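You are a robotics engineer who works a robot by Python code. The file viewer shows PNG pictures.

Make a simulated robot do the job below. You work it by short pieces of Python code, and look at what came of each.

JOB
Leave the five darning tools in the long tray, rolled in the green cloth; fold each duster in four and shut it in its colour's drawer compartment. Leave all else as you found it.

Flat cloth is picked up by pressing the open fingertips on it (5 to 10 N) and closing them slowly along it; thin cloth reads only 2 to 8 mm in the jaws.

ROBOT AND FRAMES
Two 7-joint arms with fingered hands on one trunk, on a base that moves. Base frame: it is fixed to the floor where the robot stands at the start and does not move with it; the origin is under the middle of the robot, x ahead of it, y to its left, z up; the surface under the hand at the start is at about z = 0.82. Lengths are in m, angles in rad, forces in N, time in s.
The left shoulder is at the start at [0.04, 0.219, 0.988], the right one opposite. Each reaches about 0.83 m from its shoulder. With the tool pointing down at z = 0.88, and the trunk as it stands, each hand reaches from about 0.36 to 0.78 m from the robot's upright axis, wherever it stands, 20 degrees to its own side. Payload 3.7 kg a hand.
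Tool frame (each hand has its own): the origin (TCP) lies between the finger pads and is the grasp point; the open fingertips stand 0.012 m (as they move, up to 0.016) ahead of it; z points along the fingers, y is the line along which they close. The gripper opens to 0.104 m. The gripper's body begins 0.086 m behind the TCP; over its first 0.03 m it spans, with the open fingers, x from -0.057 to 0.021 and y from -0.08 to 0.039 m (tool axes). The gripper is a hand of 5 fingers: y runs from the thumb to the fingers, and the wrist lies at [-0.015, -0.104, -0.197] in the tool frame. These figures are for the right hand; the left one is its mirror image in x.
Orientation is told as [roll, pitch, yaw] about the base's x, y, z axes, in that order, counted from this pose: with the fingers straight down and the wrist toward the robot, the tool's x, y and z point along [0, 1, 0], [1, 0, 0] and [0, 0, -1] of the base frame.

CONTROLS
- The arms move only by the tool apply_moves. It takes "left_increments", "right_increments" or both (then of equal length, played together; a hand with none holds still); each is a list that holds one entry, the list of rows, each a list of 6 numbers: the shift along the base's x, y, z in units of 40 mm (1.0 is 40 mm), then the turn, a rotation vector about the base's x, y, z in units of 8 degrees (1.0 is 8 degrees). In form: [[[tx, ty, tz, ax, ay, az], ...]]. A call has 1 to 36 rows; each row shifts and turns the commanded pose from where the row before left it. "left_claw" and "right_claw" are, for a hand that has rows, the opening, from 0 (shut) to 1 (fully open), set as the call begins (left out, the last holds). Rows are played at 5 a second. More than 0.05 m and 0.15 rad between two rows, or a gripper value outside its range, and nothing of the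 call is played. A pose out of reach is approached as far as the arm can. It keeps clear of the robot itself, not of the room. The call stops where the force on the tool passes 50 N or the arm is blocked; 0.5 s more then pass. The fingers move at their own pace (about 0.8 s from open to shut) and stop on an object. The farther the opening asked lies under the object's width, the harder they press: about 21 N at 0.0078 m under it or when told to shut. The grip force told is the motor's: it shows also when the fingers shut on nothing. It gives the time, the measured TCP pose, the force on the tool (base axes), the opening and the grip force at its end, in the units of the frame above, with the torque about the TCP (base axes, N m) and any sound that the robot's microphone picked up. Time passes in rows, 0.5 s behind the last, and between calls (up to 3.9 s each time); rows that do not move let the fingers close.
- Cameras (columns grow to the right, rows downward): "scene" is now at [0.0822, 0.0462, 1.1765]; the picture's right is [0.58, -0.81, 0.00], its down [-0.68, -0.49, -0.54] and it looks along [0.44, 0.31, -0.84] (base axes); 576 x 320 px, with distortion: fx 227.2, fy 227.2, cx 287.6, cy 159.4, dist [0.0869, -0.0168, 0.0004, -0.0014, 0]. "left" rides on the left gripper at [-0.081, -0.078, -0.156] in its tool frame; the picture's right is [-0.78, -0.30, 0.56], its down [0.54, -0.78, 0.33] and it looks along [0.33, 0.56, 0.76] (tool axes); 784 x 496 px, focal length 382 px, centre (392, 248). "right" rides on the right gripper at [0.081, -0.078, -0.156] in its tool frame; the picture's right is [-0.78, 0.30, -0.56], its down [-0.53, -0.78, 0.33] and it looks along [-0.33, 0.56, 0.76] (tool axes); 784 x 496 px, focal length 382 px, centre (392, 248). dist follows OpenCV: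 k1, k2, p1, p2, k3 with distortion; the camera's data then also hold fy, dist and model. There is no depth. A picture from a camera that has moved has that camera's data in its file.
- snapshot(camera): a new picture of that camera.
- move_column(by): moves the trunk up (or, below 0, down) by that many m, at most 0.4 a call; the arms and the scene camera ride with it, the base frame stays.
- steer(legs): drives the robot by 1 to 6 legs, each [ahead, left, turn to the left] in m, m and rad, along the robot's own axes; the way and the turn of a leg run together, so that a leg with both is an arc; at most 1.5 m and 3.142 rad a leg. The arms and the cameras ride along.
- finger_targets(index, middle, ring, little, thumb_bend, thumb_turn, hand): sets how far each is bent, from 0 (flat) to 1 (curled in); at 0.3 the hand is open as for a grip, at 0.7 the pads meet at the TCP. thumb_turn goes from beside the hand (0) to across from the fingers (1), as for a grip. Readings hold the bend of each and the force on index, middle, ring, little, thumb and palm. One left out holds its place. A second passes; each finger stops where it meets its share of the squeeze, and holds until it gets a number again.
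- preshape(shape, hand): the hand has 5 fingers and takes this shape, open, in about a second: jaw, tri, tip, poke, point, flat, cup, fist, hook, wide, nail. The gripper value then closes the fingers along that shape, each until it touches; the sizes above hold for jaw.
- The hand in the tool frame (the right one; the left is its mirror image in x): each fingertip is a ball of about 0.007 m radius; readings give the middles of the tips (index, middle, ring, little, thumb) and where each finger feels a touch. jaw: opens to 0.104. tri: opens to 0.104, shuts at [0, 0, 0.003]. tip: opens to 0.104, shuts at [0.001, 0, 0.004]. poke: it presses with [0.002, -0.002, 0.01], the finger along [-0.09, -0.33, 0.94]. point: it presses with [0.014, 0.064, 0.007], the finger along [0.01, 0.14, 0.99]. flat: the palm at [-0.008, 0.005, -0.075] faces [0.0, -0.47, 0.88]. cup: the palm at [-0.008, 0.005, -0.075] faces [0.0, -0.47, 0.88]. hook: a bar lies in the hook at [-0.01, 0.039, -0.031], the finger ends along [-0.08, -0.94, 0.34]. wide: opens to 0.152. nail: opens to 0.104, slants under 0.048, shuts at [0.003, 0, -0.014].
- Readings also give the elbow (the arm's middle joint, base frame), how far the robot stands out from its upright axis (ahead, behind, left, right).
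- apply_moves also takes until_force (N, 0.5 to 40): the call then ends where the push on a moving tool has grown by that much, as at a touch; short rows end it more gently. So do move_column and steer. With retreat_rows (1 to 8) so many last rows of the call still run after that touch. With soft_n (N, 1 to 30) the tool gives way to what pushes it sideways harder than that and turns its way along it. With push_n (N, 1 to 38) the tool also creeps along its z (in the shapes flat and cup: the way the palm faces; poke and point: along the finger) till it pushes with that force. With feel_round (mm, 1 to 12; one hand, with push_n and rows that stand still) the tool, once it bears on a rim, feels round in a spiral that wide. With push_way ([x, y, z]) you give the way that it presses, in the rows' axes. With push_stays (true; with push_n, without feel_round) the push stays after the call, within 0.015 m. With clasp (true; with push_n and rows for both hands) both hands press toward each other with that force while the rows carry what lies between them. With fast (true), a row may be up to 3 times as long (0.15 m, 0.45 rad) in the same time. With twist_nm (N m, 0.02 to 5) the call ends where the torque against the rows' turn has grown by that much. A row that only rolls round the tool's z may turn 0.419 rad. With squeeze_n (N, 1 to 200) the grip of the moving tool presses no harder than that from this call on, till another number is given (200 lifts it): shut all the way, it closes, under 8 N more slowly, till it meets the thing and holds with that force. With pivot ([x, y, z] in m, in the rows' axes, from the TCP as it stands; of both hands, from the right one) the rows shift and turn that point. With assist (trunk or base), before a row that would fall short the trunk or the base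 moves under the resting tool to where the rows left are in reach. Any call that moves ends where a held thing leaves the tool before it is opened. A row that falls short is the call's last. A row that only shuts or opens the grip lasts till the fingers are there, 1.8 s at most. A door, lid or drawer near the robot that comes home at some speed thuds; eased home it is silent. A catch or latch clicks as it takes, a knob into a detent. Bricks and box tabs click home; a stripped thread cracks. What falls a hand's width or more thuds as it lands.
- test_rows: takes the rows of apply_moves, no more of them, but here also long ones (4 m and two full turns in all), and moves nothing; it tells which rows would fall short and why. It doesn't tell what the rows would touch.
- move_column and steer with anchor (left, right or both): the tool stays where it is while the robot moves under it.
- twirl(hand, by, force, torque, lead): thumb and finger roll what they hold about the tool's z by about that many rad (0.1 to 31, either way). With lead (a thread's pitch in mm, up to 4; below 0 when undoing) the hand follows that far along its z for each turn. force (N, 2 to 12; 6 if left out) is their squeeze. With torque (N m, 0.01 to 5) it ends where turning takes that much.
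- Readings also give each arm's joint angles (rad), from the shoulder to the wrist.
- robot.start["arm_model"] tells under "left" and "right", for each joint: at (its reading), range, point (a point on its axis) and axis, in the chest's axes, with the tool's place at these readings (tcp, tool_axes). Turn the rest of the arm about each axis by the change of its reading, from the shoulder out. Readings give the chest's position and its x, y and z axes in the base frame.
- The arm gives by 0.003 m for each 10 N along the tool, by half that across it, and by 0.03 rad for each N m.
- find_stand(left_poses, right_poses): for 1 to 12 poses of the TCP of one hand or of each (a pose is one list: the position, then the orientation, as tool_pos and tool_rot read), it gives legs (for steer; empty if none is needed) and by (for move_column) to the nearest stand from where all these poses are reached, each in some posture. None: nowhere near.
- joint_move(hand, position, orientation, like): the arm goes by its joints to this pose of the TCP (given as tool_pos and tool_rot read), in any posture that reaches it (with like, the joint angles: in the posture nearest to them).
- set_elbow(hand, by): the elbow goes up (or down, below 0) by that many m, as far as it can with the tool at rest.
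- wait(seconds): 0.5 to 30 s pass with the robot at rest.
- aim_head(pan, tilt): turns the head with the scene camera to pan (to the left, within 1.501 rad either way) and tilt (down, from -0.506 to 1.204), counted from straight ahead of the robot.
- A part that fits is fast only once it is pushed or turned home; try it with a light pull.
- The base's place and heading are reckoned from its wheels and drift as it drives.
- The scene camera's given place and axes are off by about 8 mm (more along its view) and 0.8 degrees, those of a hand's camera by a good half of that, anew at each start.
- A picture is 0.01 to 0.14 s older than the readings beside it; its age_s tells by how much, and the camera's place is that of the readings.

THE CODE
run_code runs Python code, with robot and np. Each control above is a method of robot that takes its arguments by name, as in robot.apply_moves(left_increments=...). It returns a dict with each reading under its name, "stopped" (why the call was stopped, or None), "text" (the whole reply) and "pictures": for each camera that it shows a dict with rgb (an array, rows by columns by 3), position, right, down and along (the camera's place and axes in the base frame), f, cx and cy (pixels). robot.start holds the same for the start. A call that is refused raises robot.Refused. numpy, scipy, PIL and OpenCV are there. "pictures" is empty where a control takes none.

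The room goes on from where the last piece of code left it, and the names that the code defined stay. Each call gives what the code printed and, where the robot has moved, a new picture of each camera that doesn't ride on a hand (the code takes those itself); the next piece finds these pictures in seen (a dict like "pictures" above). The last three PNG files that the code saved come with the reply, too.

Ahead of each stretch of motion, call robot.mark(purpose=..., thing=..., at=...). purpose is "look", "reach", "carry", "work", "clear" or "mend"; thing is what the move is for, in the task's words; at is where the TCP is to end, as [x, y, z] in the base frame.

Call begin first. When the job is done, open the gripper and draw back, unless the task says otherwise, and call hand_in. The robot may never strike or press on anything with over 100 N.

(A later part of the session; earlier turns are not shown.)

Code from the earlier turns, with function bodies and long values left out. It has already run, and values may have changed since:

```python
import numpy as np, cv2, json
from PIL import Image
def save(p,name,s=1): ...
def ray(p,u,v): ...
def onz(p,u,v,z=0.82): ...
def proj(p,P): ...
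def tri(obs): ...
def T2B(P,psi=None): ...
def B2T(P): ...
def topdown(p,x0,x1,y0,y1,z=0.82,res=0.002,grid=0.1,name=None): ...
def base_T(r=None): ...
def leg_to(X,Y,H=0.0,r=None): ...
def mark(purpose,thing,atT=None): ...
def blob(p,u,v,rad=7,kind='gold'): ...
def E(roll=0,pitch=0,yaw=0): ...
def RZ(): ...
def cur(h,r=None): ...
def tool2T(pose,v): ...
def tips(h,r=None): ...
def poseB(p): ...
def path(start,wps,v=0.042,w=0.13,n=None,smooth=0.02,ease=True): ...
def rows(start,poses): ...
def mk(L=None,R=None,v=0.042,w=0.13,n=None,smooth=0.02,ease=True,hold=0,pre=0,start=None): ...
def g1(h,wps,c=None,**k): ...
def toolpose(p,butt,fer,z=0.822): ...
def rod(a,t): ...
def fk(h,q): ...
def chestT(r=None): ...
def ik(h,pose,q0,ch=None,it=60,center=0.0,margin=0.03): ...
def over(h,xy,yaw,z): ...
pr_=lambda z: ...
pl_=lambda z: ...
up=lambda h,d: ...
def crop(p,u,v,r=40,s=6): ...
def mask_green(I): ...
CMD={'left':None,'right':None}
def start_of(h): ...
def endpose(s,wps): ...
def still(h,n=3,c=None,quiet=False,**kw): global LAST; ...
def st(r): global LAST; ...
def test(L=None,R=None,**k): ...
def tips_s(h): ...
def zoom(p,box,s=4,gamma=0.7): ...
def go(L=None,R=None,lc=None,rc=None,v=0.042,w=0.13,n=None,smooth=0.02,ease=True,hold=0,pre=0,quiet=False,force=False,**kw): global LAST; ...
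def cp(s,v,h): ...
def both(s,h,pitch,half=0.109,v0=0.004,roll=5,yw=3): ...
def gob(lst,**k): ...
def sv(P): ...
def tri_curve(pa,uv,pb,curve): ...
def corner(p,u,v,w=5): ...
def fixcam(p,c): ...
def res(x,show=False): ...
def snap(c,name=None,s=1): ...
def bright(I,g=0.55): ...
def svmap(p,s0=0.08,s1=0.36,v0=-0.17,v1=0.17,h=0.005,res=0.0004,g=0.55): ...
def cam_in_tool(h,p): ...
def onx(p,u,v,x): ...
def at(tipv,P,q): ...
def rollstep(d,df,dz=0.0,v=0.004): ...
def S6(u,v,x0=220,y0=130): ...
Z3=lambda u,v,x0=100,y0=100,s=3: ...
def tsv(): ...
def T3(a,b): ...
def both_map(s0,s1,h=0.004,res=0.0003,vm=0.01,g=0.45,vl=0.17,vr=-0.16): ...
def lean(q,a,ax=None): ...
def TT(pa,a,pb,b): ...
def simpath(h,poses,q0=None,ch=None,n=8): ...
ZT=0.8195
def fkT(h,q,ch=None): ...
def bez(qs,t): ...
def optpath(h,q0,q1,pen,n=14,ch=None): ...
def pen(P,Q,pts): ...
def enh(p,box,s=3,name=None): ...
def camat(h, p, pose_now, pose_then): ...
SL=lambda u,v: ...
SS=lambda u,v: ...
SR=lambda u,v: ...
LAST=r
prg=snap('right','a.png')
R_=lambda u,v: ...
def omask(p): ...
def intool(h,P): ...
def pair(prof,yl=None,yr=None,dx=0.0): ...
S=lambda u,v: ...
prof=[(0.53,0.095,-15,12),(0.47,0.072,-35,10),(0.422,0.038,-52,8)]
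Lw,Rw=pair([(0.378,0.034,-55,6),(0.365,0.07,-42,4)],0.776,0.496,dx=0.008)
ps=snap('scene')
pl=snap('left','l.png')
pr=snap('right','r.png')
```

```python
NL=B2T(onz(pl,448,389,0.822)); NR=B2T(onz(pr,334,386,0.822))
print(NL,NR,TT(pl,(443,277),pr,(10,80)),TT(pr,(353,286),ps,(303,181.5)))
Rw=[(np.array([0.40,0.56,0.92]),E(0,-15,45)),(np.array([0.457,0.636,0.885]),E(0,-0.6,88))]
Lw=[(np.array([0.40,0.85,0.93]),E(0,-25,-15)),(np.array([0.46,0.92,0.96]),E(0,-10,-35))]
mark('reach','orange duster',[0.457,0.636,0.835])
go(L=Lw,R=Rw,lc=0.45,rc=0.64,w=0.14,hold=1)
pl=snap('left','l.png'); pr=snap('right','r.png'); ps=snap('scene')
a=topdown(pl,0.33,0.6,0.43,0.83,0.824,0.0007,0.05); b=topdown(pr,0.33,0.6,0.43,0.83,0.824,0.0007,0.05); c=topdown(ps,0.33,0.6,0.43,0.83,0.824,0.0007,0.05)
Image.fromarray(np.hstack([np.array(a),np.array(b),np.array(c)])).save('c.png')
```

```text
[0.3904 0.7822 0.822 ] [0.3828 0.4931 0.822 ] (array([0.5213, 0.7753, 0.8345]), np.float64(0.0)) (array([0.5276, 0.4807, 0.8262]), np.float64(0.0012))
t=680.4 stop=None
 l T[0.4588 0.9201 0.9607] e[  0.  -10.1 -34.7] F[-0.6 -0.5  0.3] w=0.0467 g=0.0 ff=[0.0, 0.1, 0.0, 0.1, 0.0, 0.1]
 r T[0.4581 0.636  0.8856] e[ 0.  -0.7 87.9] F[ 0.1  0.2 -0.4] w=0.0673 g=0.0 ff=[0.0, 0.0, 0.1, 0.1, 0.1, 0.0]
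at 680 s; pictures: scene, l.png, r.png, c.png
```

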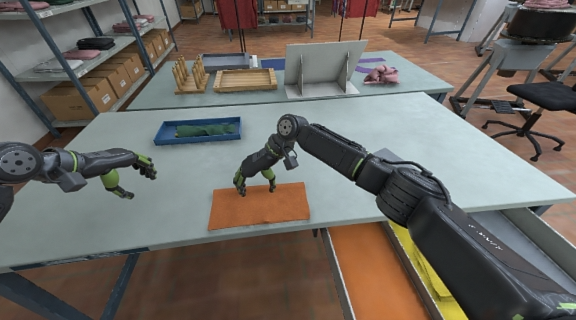

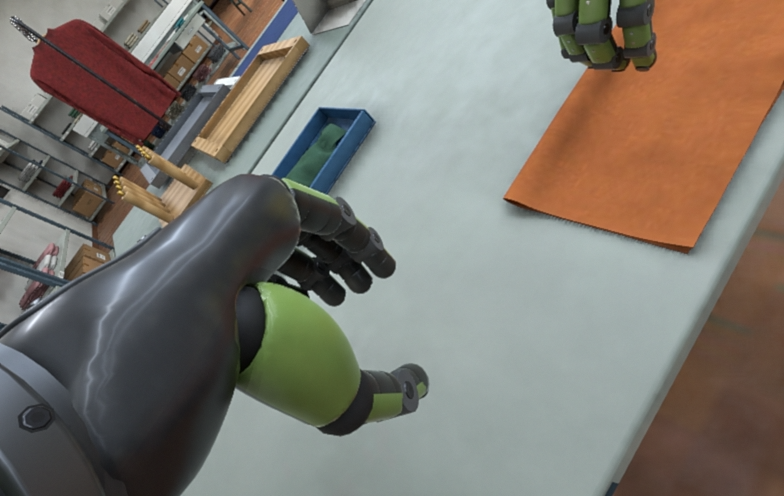

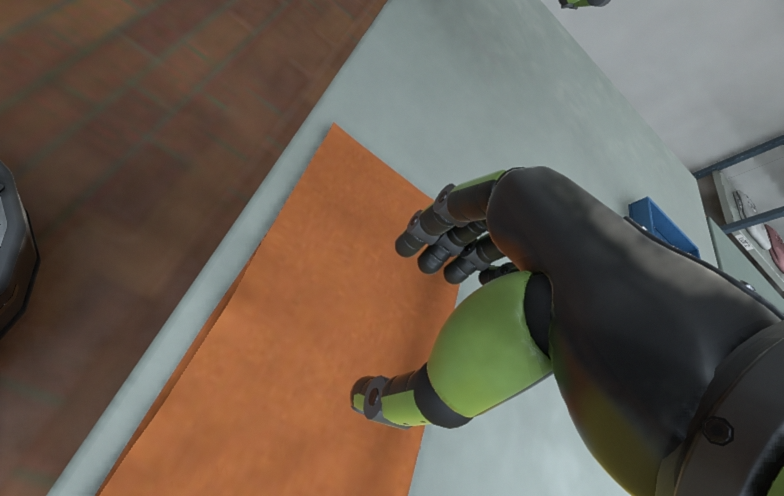

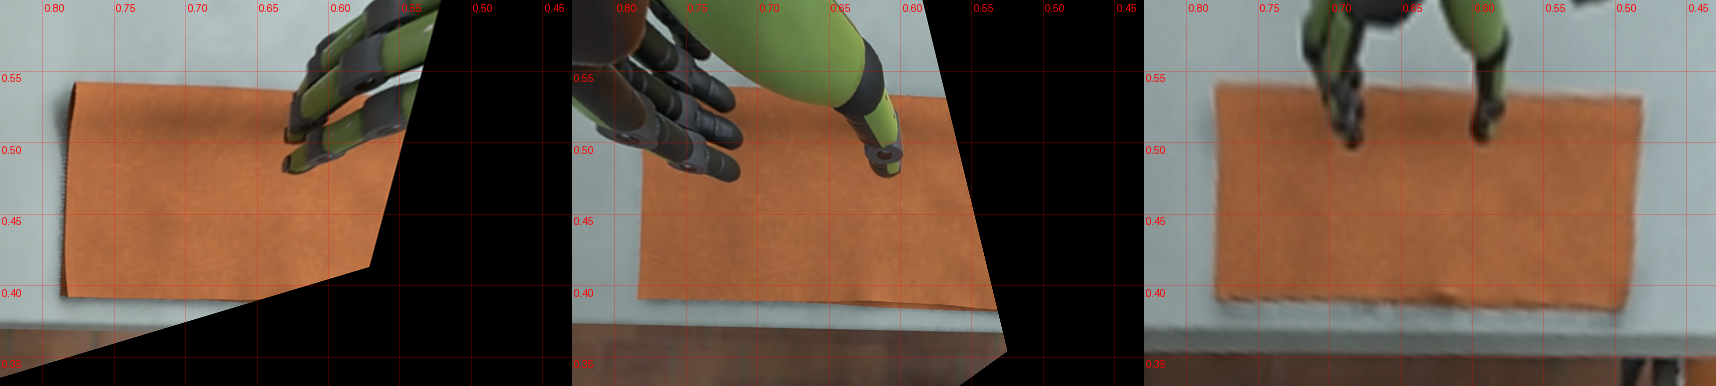

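```python
P=np.array([0.459,0.6345,ZT+0.017])
CMD['right']=None
go(R=[(P,E(0,-0.6,88))],v=0.02,quiet=True)
mark('work','orange duster',P)
still('right',6,push_n=8)
still('right',12,c=0,push_n=7,squeeze_n=7.6)
pr=snap('right','a.png')
p,q=cur('right')
go(R=[(p+[0,0,0.05],q)],v=0.014,hold=1)
pl=snap('left','l.png'); pr=snap('right','r.png')
```

```text
t=683.7 stop=None
 l T[0.4586 0.9201 0.9605] e[  0.  -10.1 -34.7] F[-0.2 -0.1 -0.2] w=0.0467 g=0.0 ff=[0.1, 0.0, 0.0, 0.0, 0.0, 0.0]
 r T[0.4591 0.6348 0.8328] e[-0.1 -0.3 88. ] F[-0.7 -0.   6.4] w=0.0650 g=0.0 ff=[0.0, 0.1, 0.1, 0.1, 0.1, 0.0]
t=686.6 stop=None
 l T[0.4591 0.9203 0.9603] e[  0.  -10.1 -34.7] F[-0.  -0.   0.1] w=0.0467 g=0.1 ff=[0.0, 0.1, 0.0, 0.0, 0.1, 0.1]
 r T[0.459  0.635  0.8331] e[-0.1 -0.6 88.1] F[0.2 0.2 7.3] w=0.0106 g=4.7 ff=[0.0, 0.0, 0.0, 0.0, 0.0, 0.0]
t=688.7 stop=None
 l T[0.4577 0.9194 0.9597] e[  0.  -10.1 -34.7] F[ 0.2  0.5 -0.8] w=0.0467 g=0.1 ff=[0.1, 0.0, 0.1, 0.0, 0.1, 0.0]
 r T[0.4592 0.6354 0.8792] e[ 0.1 -0.4 87.9] F[ 0.2 -0.4 -0.2] w=0.0000 g=7.8 ff=[0.0, 0.1, 0.0, 0.0, 0.0, 0.0]
at 689 s; pictures: scene, a.png, l.png, r.png
```

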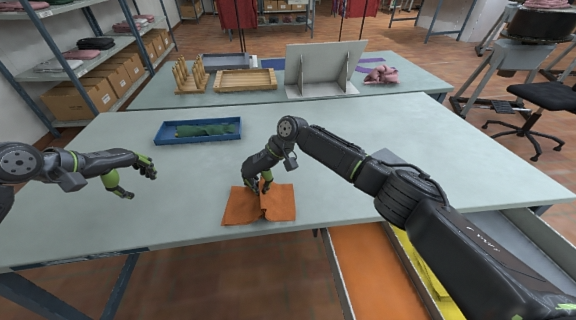

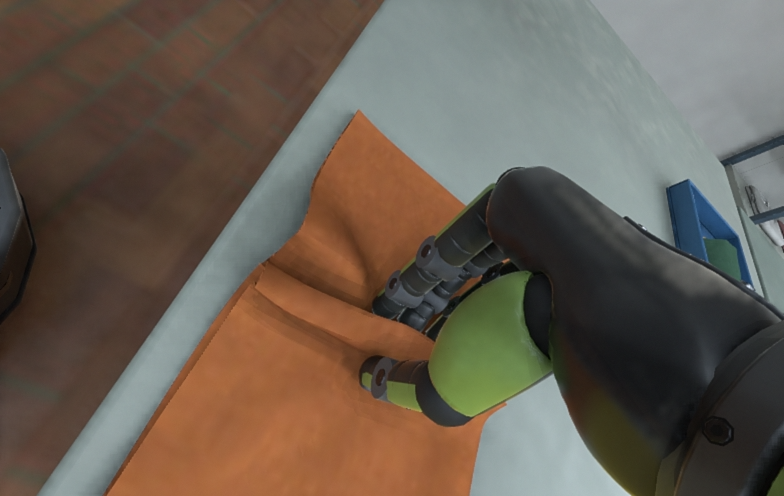

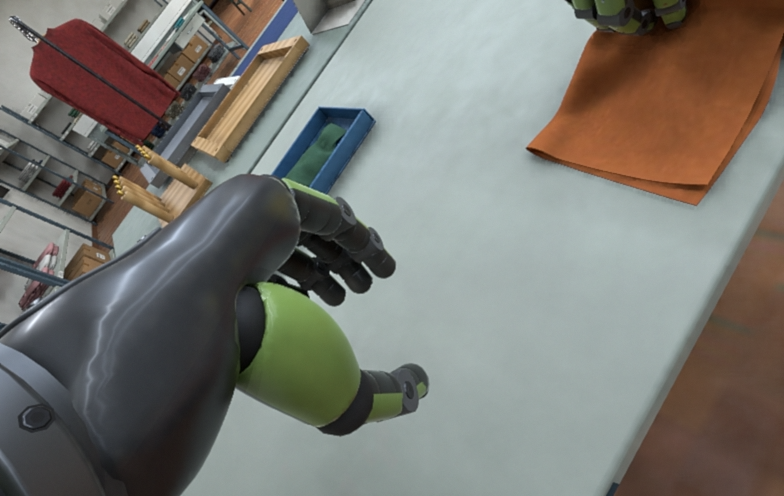

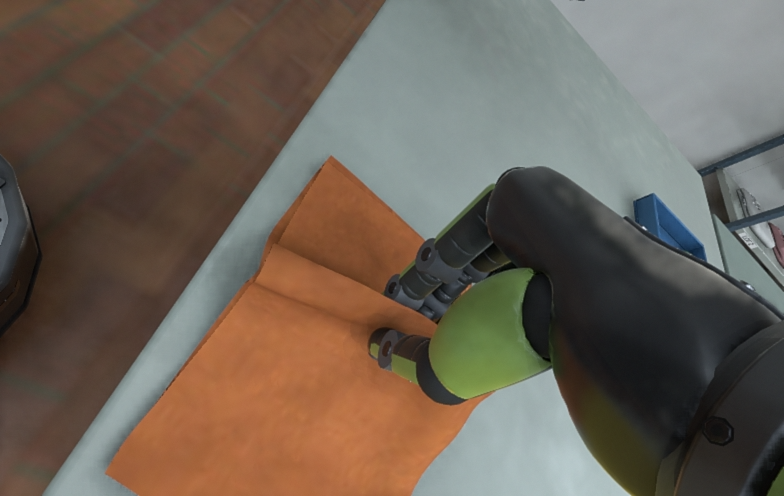

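```python
print(LAST['right_fingertips'],LAST['right_bend'])
ps=snap('scene'); zoom(ps,(210,160,310,235),9,0.7).save('c.png'); zoom(pr,(200,140,500,440),3,0.8).save('a.png'); zoom(pl,(510,0,784,220),3,0.7).save('b.png')
```

```text
[[0.0073, -0.0023, 0.0028], [-0.011, -0.0005, 0.003], [-0.0273, -0.0002, 0.0], [-0.0421, 0.0025, -0.012], [0.0012, -0.0171, 0.003]] [0.71, 0.72, 0.72, 0.72, 0.62, 1.0]
at 689 s; pictures: c.png, a.png, b.png
```

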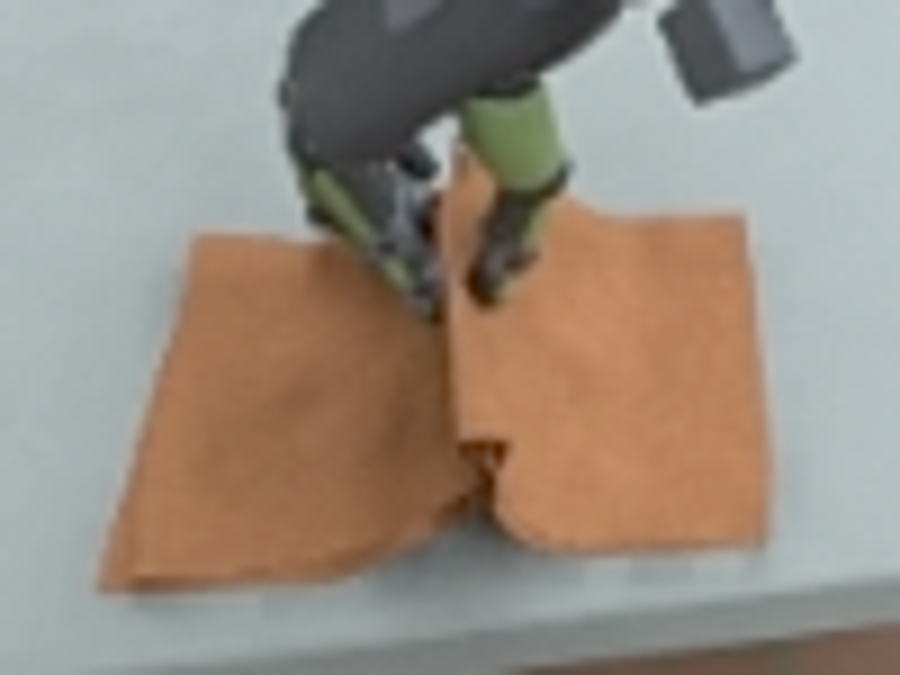

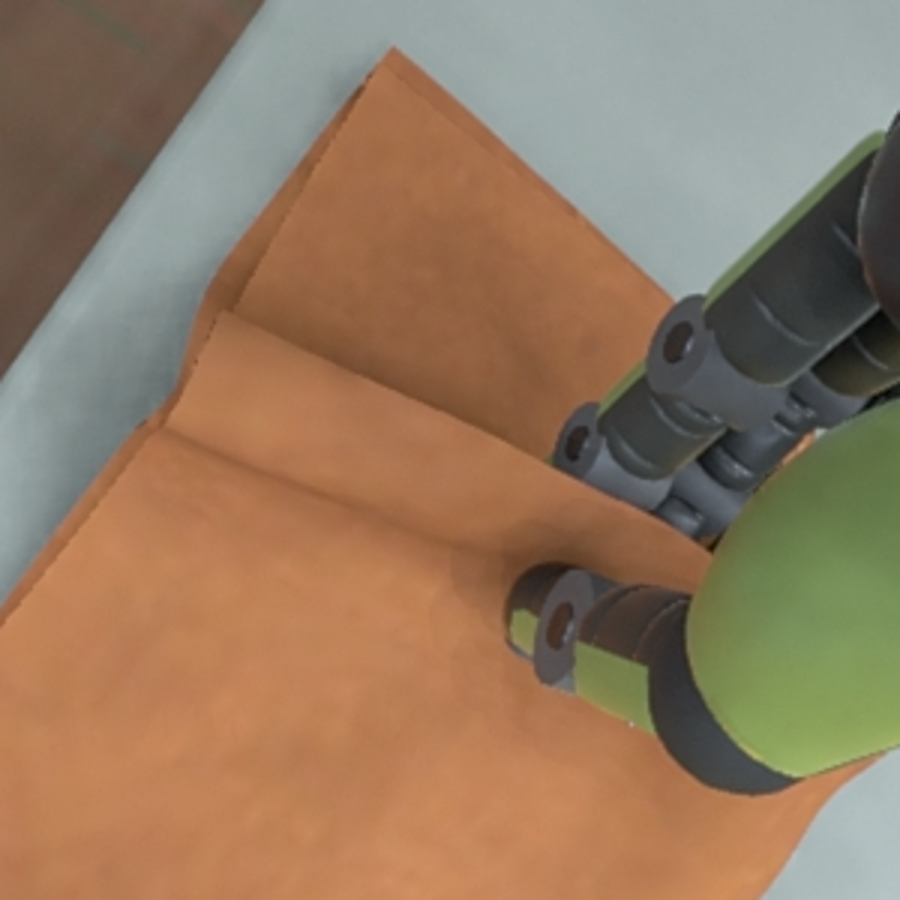

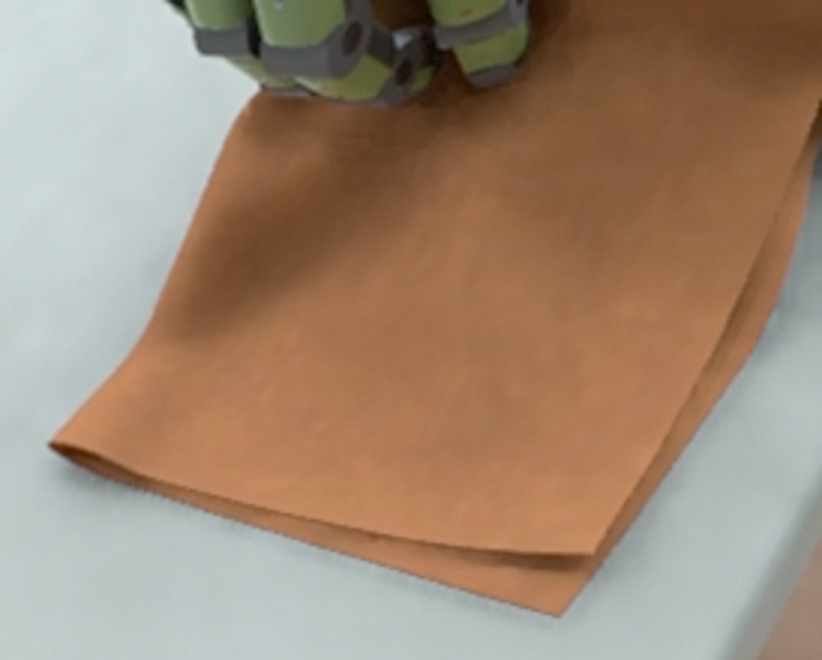

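```python
mark('carry','orange duster',[0.24,0.287,0.745])
W1=[(np.array([0.455,0.635,0.975]),E(0,-1,89)),(np.array([0.32,0.61,0.985]),E(0,-8,90)),(np.array([0.25,0.565,0.925]),E(0,-20,90)),(np.array([0.243,0.52,0.865]),E(0,-36,90))]
W2=[(np.array([0.24,0.44,0.82]),E(0,-42,90)),(np.array([0.24,0.37,0.792]),E(0,-42,90)),(np.array([0.24,0.30,0.757]),E(0,-40,90))]
print(robot.test_rows(**mk(None,W1+W2,0.03,0.13,None,0.02,True,0,0))['text'].split('\n')[0])
go(R=W1,v=0.028,smooth=0.025,hold=1)
pr=snap('right','r.png'); ps=snap('scene'); zoom(ps,(270,190,450,320),5,0.8).save('a.png')
```

```text
every row is in reach
t=693.3 stop=None
 l T[0.4587 0.9184 0.96  ] e[  0.1 -10.  -34.7] F[ 0.3 -0.3  0.5] w=0.0467 g=0.1 ff=[0.0, 0.0, 0.0, 0.0, 0.0, 0.0]
 r T[0.2419 0.5204 0.8592] e[  0.1 -36.   90.1] F[-0.8 -0.5  0.6] w=0.0000 g=7.7 ff=[0.0, 0.1, 0.1, 0.0, 0.1, 0.0]
at 694 s; pictures: scene, r.png, a.png
```

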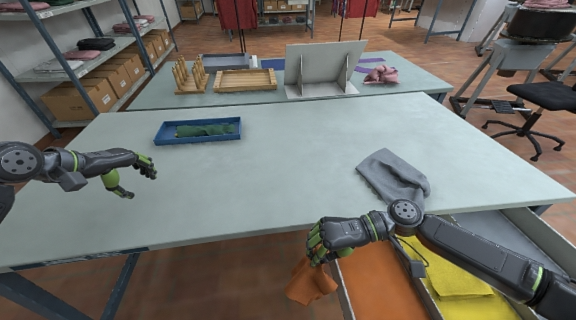

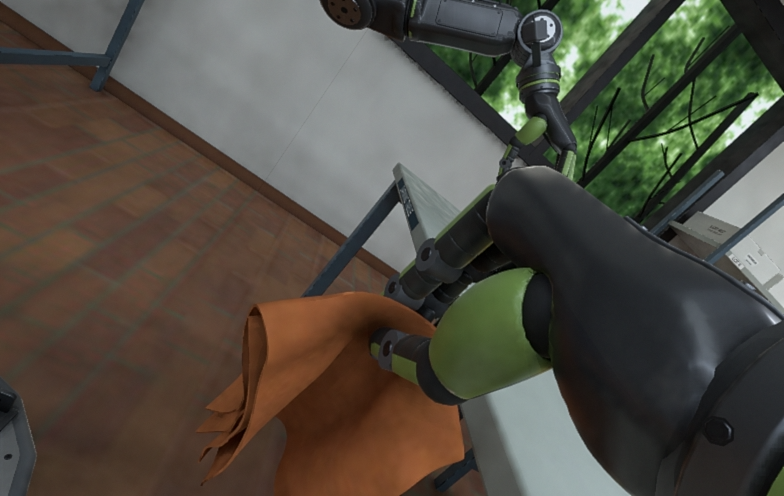

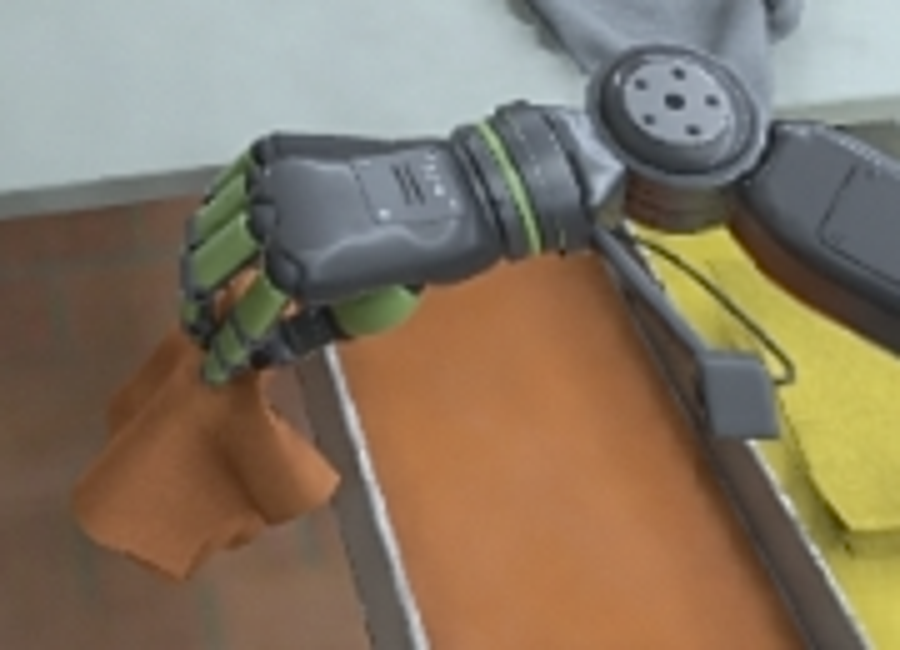

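```python
S=lambda u,v:(270+u/5-0.4,190+v/5-0.4)
for uv,z in[((330,350),0.762),((425,645),0.762),((655,280),0.728),((865,640),0.728)]: print(np.round(B2T(onz(ps,*S(*uv),z)),3))
# scene bias at this spot, from the hand itself
for t in tips('right')[[0,4]]: print(np.round(t,3),(proj(ps,T2B(t)[None])[0]+0.4-[270,190])*5)
for uv in[(222,383),(160,395),(203,350)]: pass
print('earlier right view, divider top',np.round(B2T(onz(prg,226,440,0.728)),3),np.round(B2T(onz(prg,240,362,0.728)),3))
zoom(prg,(150,330,450,496),3,0.8).save('a.png')
```

```text
[0.285 0.438 0.762]
[0.152 0.438 0.762]
[0.317 0.221 0.728]
[0.137 0.222 0.728]
[0.235 0.52  0.856] [218.1115 383.5828]
[0.241 0.508 0.848] [238.629  372.9691]
earlier right view, divider top [0.321 0.228 0.728] [0.376 0.225 0.728]
at 694 s; pictures: a.png
```

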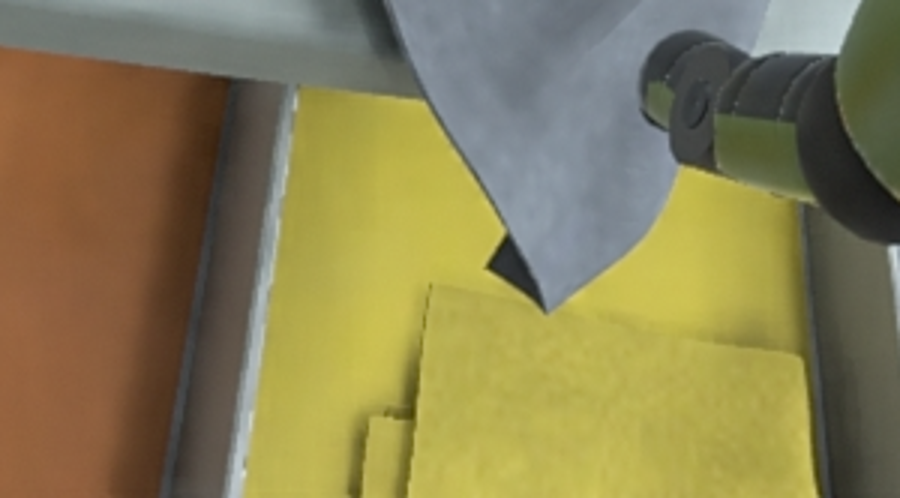

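```python
CMD['right']=None
W2=[(np.array([0.238,0.44,0.818]),E(0,-42,90)),(np.array([0.238,0.37,0.792]),E(0,-42,90)),(np.array([0.238,0.298,0.760]),E(0,-40,90))]
go(R=W2,v=0.018,hold=1)
pr=snap('right','r.png'); ps=snap('scene'); zoom(ps,(300,190,480,320),5,0.8).save('a.png')
```

```text
t=697.1 stop=None
 l T[0.4588 0.9178 0.9601] e[  0.1 -10.  -34.7] F[-0.2  0.3 -0.1] w=0.0467 g=0.1 ff=[0.0, 0.0, 0.0, 0.0, 0.0, 0.1]
 r T[0.2381 0.2985 0.7627] e[  0.1 -40.   90.1] F[-0.1 -0.4  0.1] w=0.0000 g=7.6 ff=[0.0, 0.1, 0.0, 0.0, 0.1, 0.0]
at 697 s; pictures: scene, r.png, a.png
```

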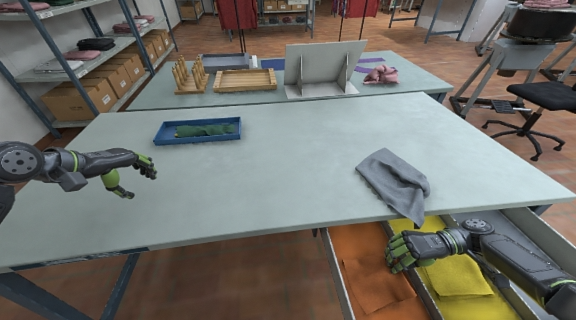

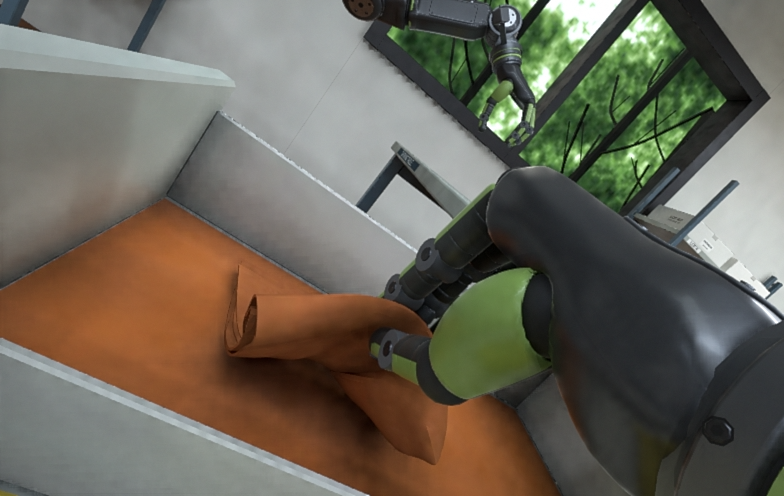

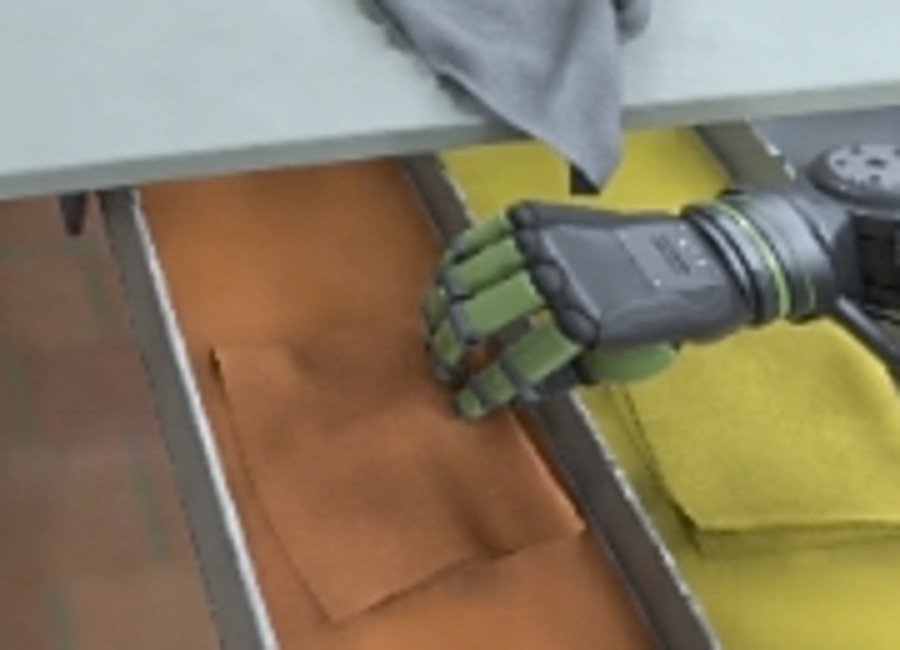

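```python
S=lambda u,v:(300+u/5-0.4,190+v/5-0.4)
print(np.round(B2T(onz(ps,*S(330,620),0.69)),3),np.round(B2T(onz(ps,*S(215,348),0.69)),3),np.round(B2T(onz(pr,238,263,0.69)),3))
zoom(pr,(200,240,480,480),3,0.6).save('b.png')
go(R=[(np.array([0.238,0.289,0.745]),E(0,-35,90))],v=0.01,quiet=True)
mark('clear','orange duster',[0.23,0.26,0.86])
go(R=[(np.array([0.237,0.270,0.773]),E(0,-33,90)),(np.array([0.23,0.26,0.86]),E(0,-15,82))],rc=0.38,pre=3,v=0.02,hold=1)
pr=snap('right','r.png'); ps=snap('scene'); zoom(ps,(300,190,480,320),5,0.8).save('a.png')
```

```text
[0.176 0.385 0.69 ] [0.317 0.396 0.69 ] [0.167 0.394 0.69 ]
t=701.9 stop=None
 l T[0.4589 0.9178 0.96  ] e[  0.1 -10.  -34.7] F[-0.6 -0.5 -0.1] w=0.0467 g=0.0 ff=[0.1, 0.0, 0.1, 0.1, 0.0, 0.0]
 r T[0.231  0.2587 0.8615] e[  0.  -15.1  82.3] F[-0.5  0.2 -0.1] w=0.0378 g=0.0 ff=[0.0, 0.0, 0.0, 0.0, 0.0, 0.1]
at 702 s; pictures: scene, b.png, r.png, a.png
```

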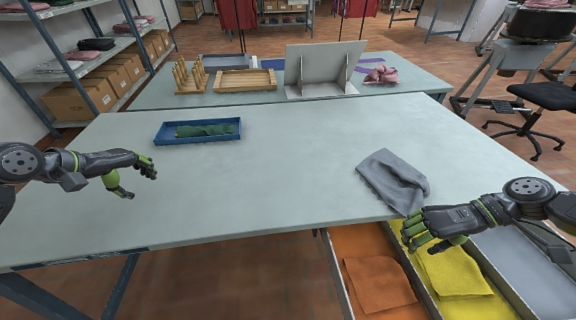

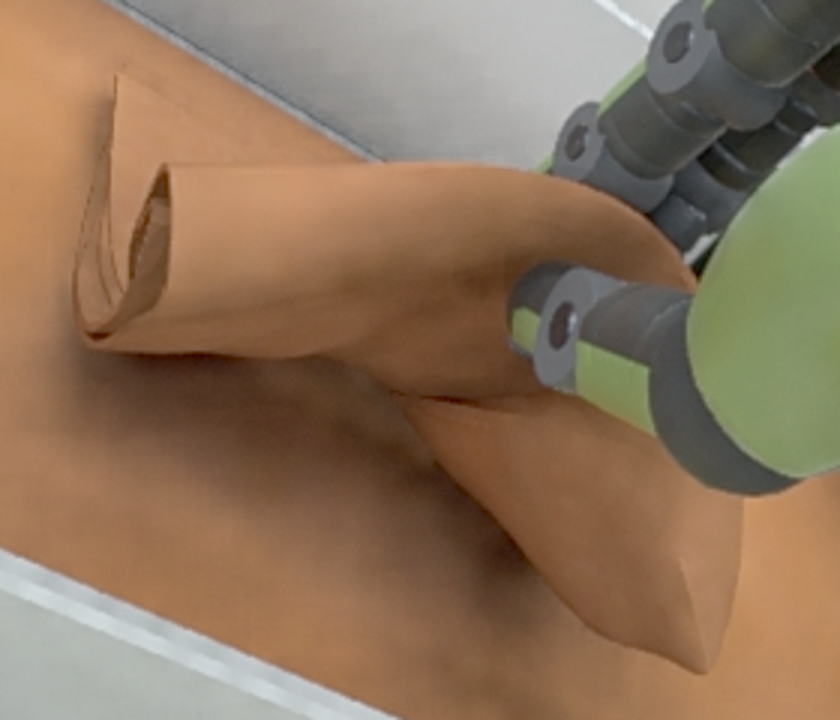

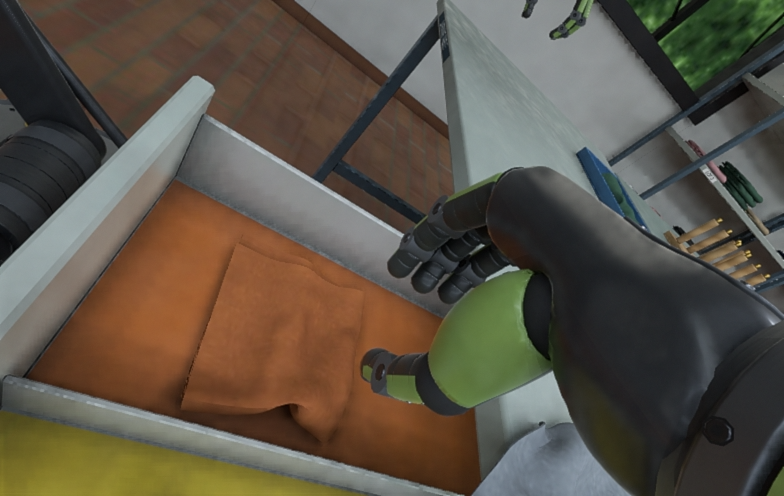

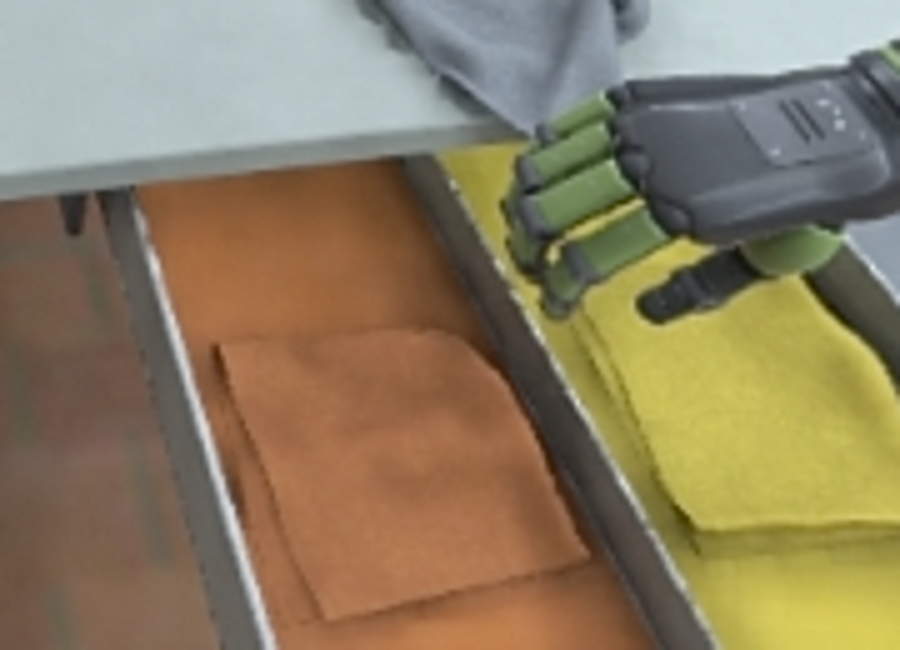

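```python
zoom(pr,(160,220,400,470),4,0.55).save('a.png')
a=topdown(pr,0.12,0.38,0.2,0.46,0.69,0.0005,0.05); b=topdown(ps,0.12,0.38,0.2,0.46,0.69,0.0005,0.05)
Image.fromarray((255*(np.hstack([np.array(a),np.array(b)])/255)**0.7).astype(np.uint8)).save('b.png')
S=lambda u,v:(300+u/5-0.4,190+v/5-0.4)
for n,a,b in[('near hem corner',(237,243),(327,620)),('crease near',(181,409),(588,560)),('far hem',(363,292),(217,345))]: print(n,TT(pr,a,ps,S(*b)))
print(tri_curve(pr,(290,404),ps,[S(560,490),S(530,430),S(505,380),S(480,352),S(440,330)]))
```

```text
near hem corner (array([0.1716, 0.3887, 0.6971]), np.float64(0.0028))
crease near (array([0.1804, 0.2426, 0.6962]), np.float64(0.0027))
far hem (array([0.3098, 0.3977, 0.7001]), np.float64(0.0038))
(array([0.2393, 0.2529, 0.727 ]), 0.0001)
at 702 s; pictures: a.png, b.png
```

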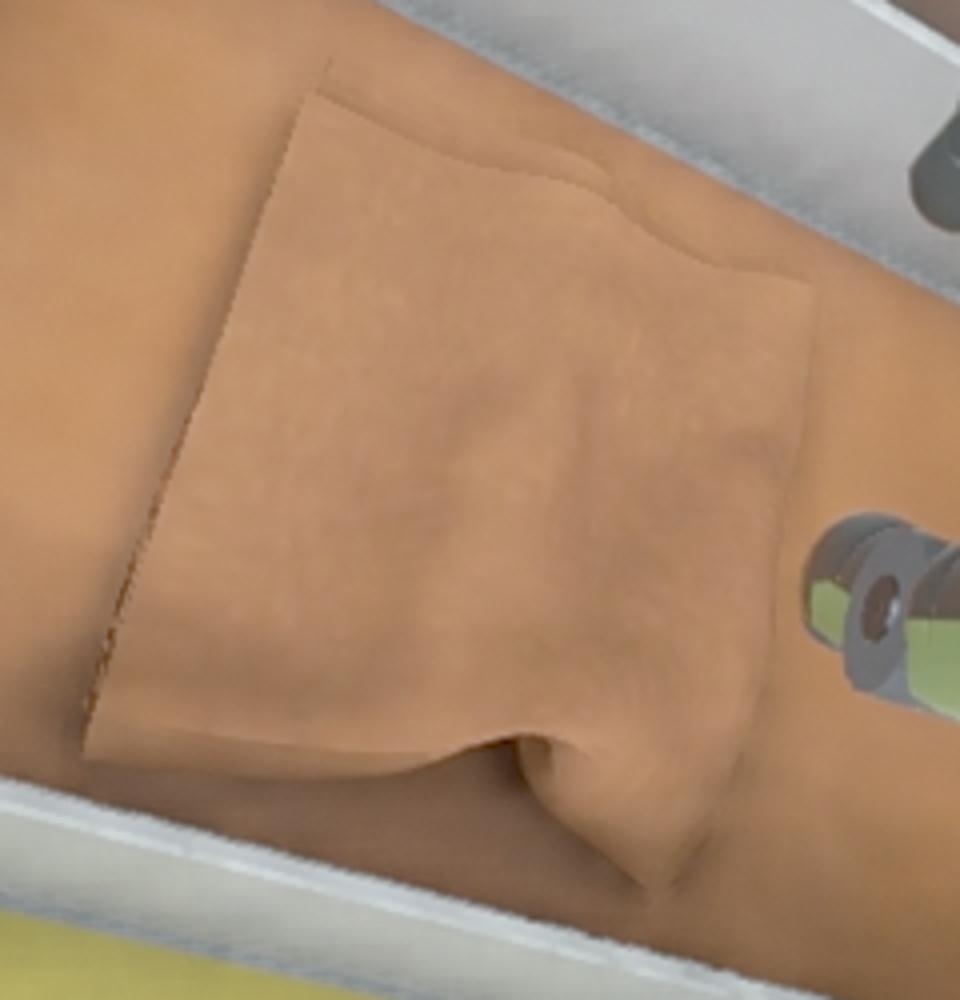

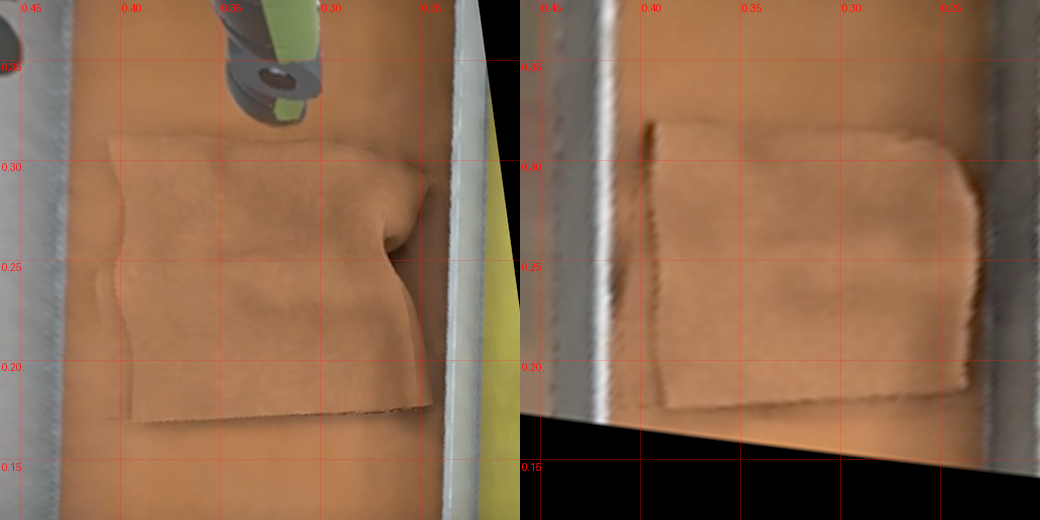

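```python
qS=E(8,-1,0)
Rw=[(np.array([0.245,0.28,0.83]),E(4,-6,35)),(np.array([0.25,0.288,0.77]),qS),(np.array([0.25,0.288,0.712]),qS)]
simpath('right',Rw)
mark('work','orange duster',Rw[-1][0])
CMD['right']=None
go(R=Rw,rc=0.42,v=0.025,w=0.14,smooth=0.012)
still('right',5,push_n=3)
pr=snap('right','a.png')
still('right',5,c=0.66,push_n=3)
p,q=cur('right')
mark('clear','orange duster',[0.25,0.29,0.83])
go(R=[(p+[0,0.003,0.11],E(4,-8,0))],v=0.03,hold=1)
pr=snap('right','r.png'); ps=snap('scene'); zoom(ps,(300,190,480,320),5,0.8).save('b.png')
```

```text
[0.245 0.28  0.83 ] [-0.16  1.69 -0.51  2.02  1.99 -0.22 -0.65] 0.0 elbow [-0.05  0.09  1.19]
[0.25  0.288 0.77 ] [-0.18  1.4  -0.5   2.09  0.43 -0.57  1.15] 0.0 elbow [-0.07  0.1   1.1 ]
[0.25  0.288 0.712] [-0.14  1.23 -0.58  1.94  0.36 -0.53  1.07] 0.0 elbow [-0.07  0.11  1.05]
t=706.4 stop=None
 l T[0.4586 0.9182 0.96  ] e[  0.1 -10.  -34.7] F[ 0.3 -0.5  0.1] w=0.0467 g=0.0 ff=[0.1, 0.0, 0.1, 0.0, 0.1, 0.0]
 r T[0.2499 0.2874 0.7113] e[ 7.8 -0.7 -0.3] F[ 0.1 -0.  -0.6] w=0.0411 g=0.0 ff=[0.0, 0.0, 0.0, 0.0, 0.0, 0.1]
t=707.6 stop=None
 l T[0.4586 0.9181 0.9601] e[  0.1 -10.  -34.7] F[-0.1  0.   0. ] w=0.0467 g=0.1 ff=[0.0, 0.0, 0.1, 0.0, 0.0, 0.0]
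 r T[0.2499 0.2892 0.7057] e[ 7.8 -0.7 -0.3] F[ 0. -0. -0.] w=0.0412 g=0.0 ff=[0.1, 0.0, 0.0, 0.1, 0.0, 0.0]
t=709.6 stop=None
 l T[0.4584 0.9184 0.9601] e[  0.1 -10.1 -34.7] F[-0.2 -0.1 -0.2] w=0.0467 g=0.0 ff=[0.0, 0.0, 0.1, 0.1, 0.0, 0.0]
 r T[0.2507 0.2907 0.6994] e[ 8.  -0.9 -0.2] F[-0.1 -0.4  1.3] w=0.0590 g=1.7 ff=[0.1, 0.0, 0.1, 0.0, 0.1, 0.0]
t=711.3 stop=None
 l T[0.4586 0.9181 0.9601] e[  0.1 -10.  -34.7] F[-0.3  0.7 -0.6] w=0.0467 g=0.2 ff=[0.0, 0.0, 0.0, 0.0, 0.0, 0.0]
 r T[0.2502 0.2908 0.8085] e[ 4.1 -7.9  0. ] F[ 0.3  0.1 -0.1] w=0.0696 g=0.2 ff=[0.0, 0.0, 0.0, 0.0, 0.0, 0.1]
at 711 s; pictures: scene, a.png, r.png, b.png
```

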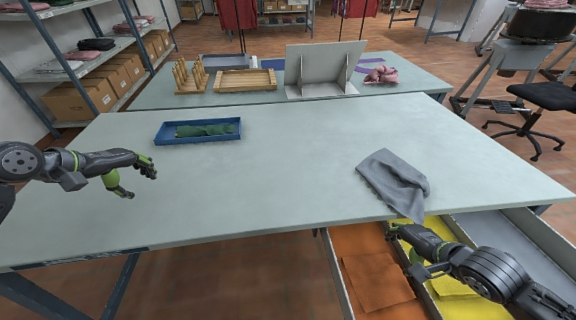

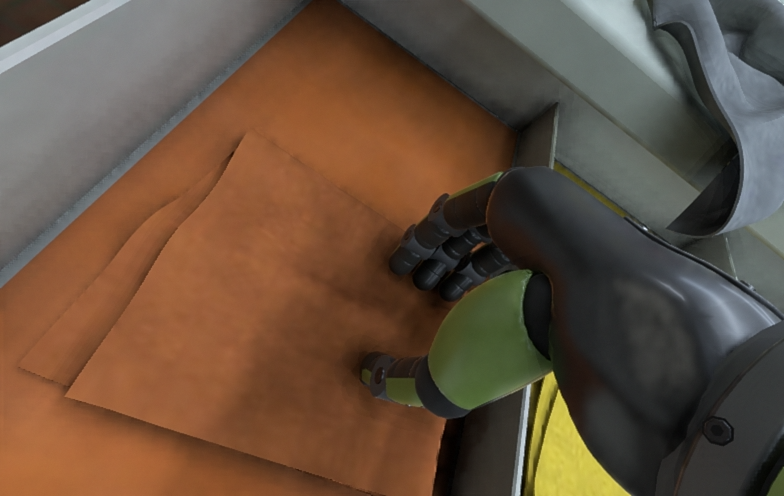

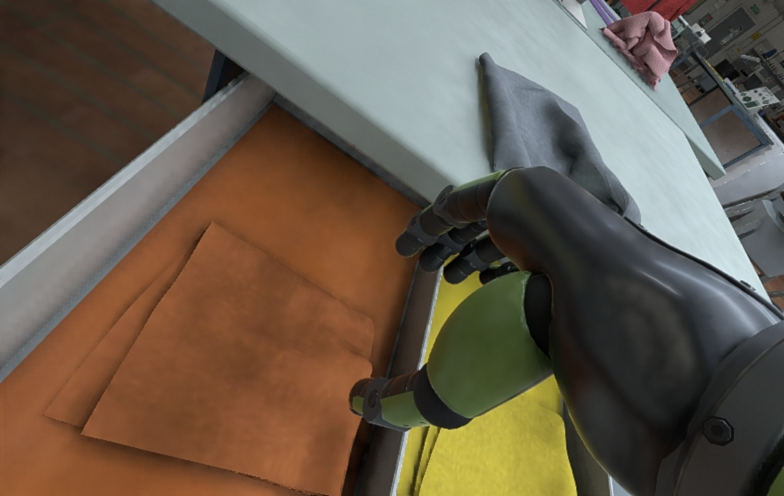

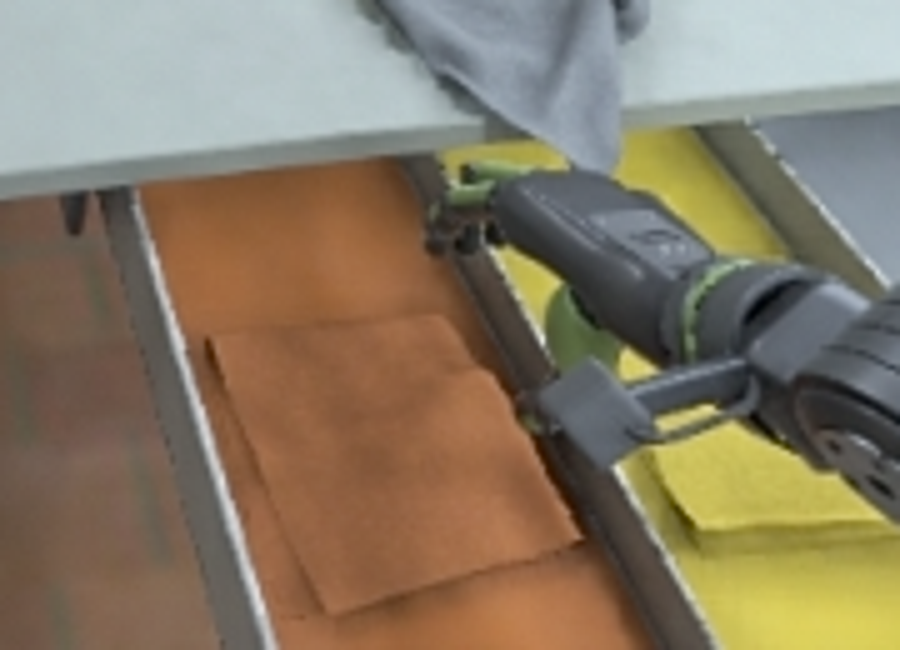

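```python
pin=camat('right',pr,cur('right'),(np.array([0.2499,0.2892,0.7057]),E(7.8,-0.7,-0.3))); pin['rgb']=np.array(Image.open('a.png').convert('RGB'))
print(pin['rgb'].shape)
a=zoom(pin,(620,0,784,260),3,0.6); b=zoom(prg,(230,260,394,450),4,0.6)
a.save('a.png'); b.save('b.png')
print('G1',TT(pin,(666,228),prg,(312,419)))
print('U turn',TT(pin,(722,234),prg,(332,434)))
print('hem at edge',TT(pin,(655,25),prg,(256,290)))
print(np.round(B2T(pin['position']),3),np.round(B2T(prg['position']),3))
pl=snap('left'); topdown(ps,0.28,0.72,0.0,0.4,0.822,0.0006,0.05,'c.png')
```

```text
(496, 784, 3)
G1 (array([0.3278, 0.1896, 0.7796]), np.float64(0.0004))
U turn (array([0.3156, 0.1852, 0.8   ]), np.float64(0.0005))
hem at edge (array([0.391 , 0.252 , 0.8237]), np.float64(0.0015))
[0.167 0.352 0.869] [0.287 0.317 1.032]
at 711 s; pictures: a.png, b.png, c.png
```

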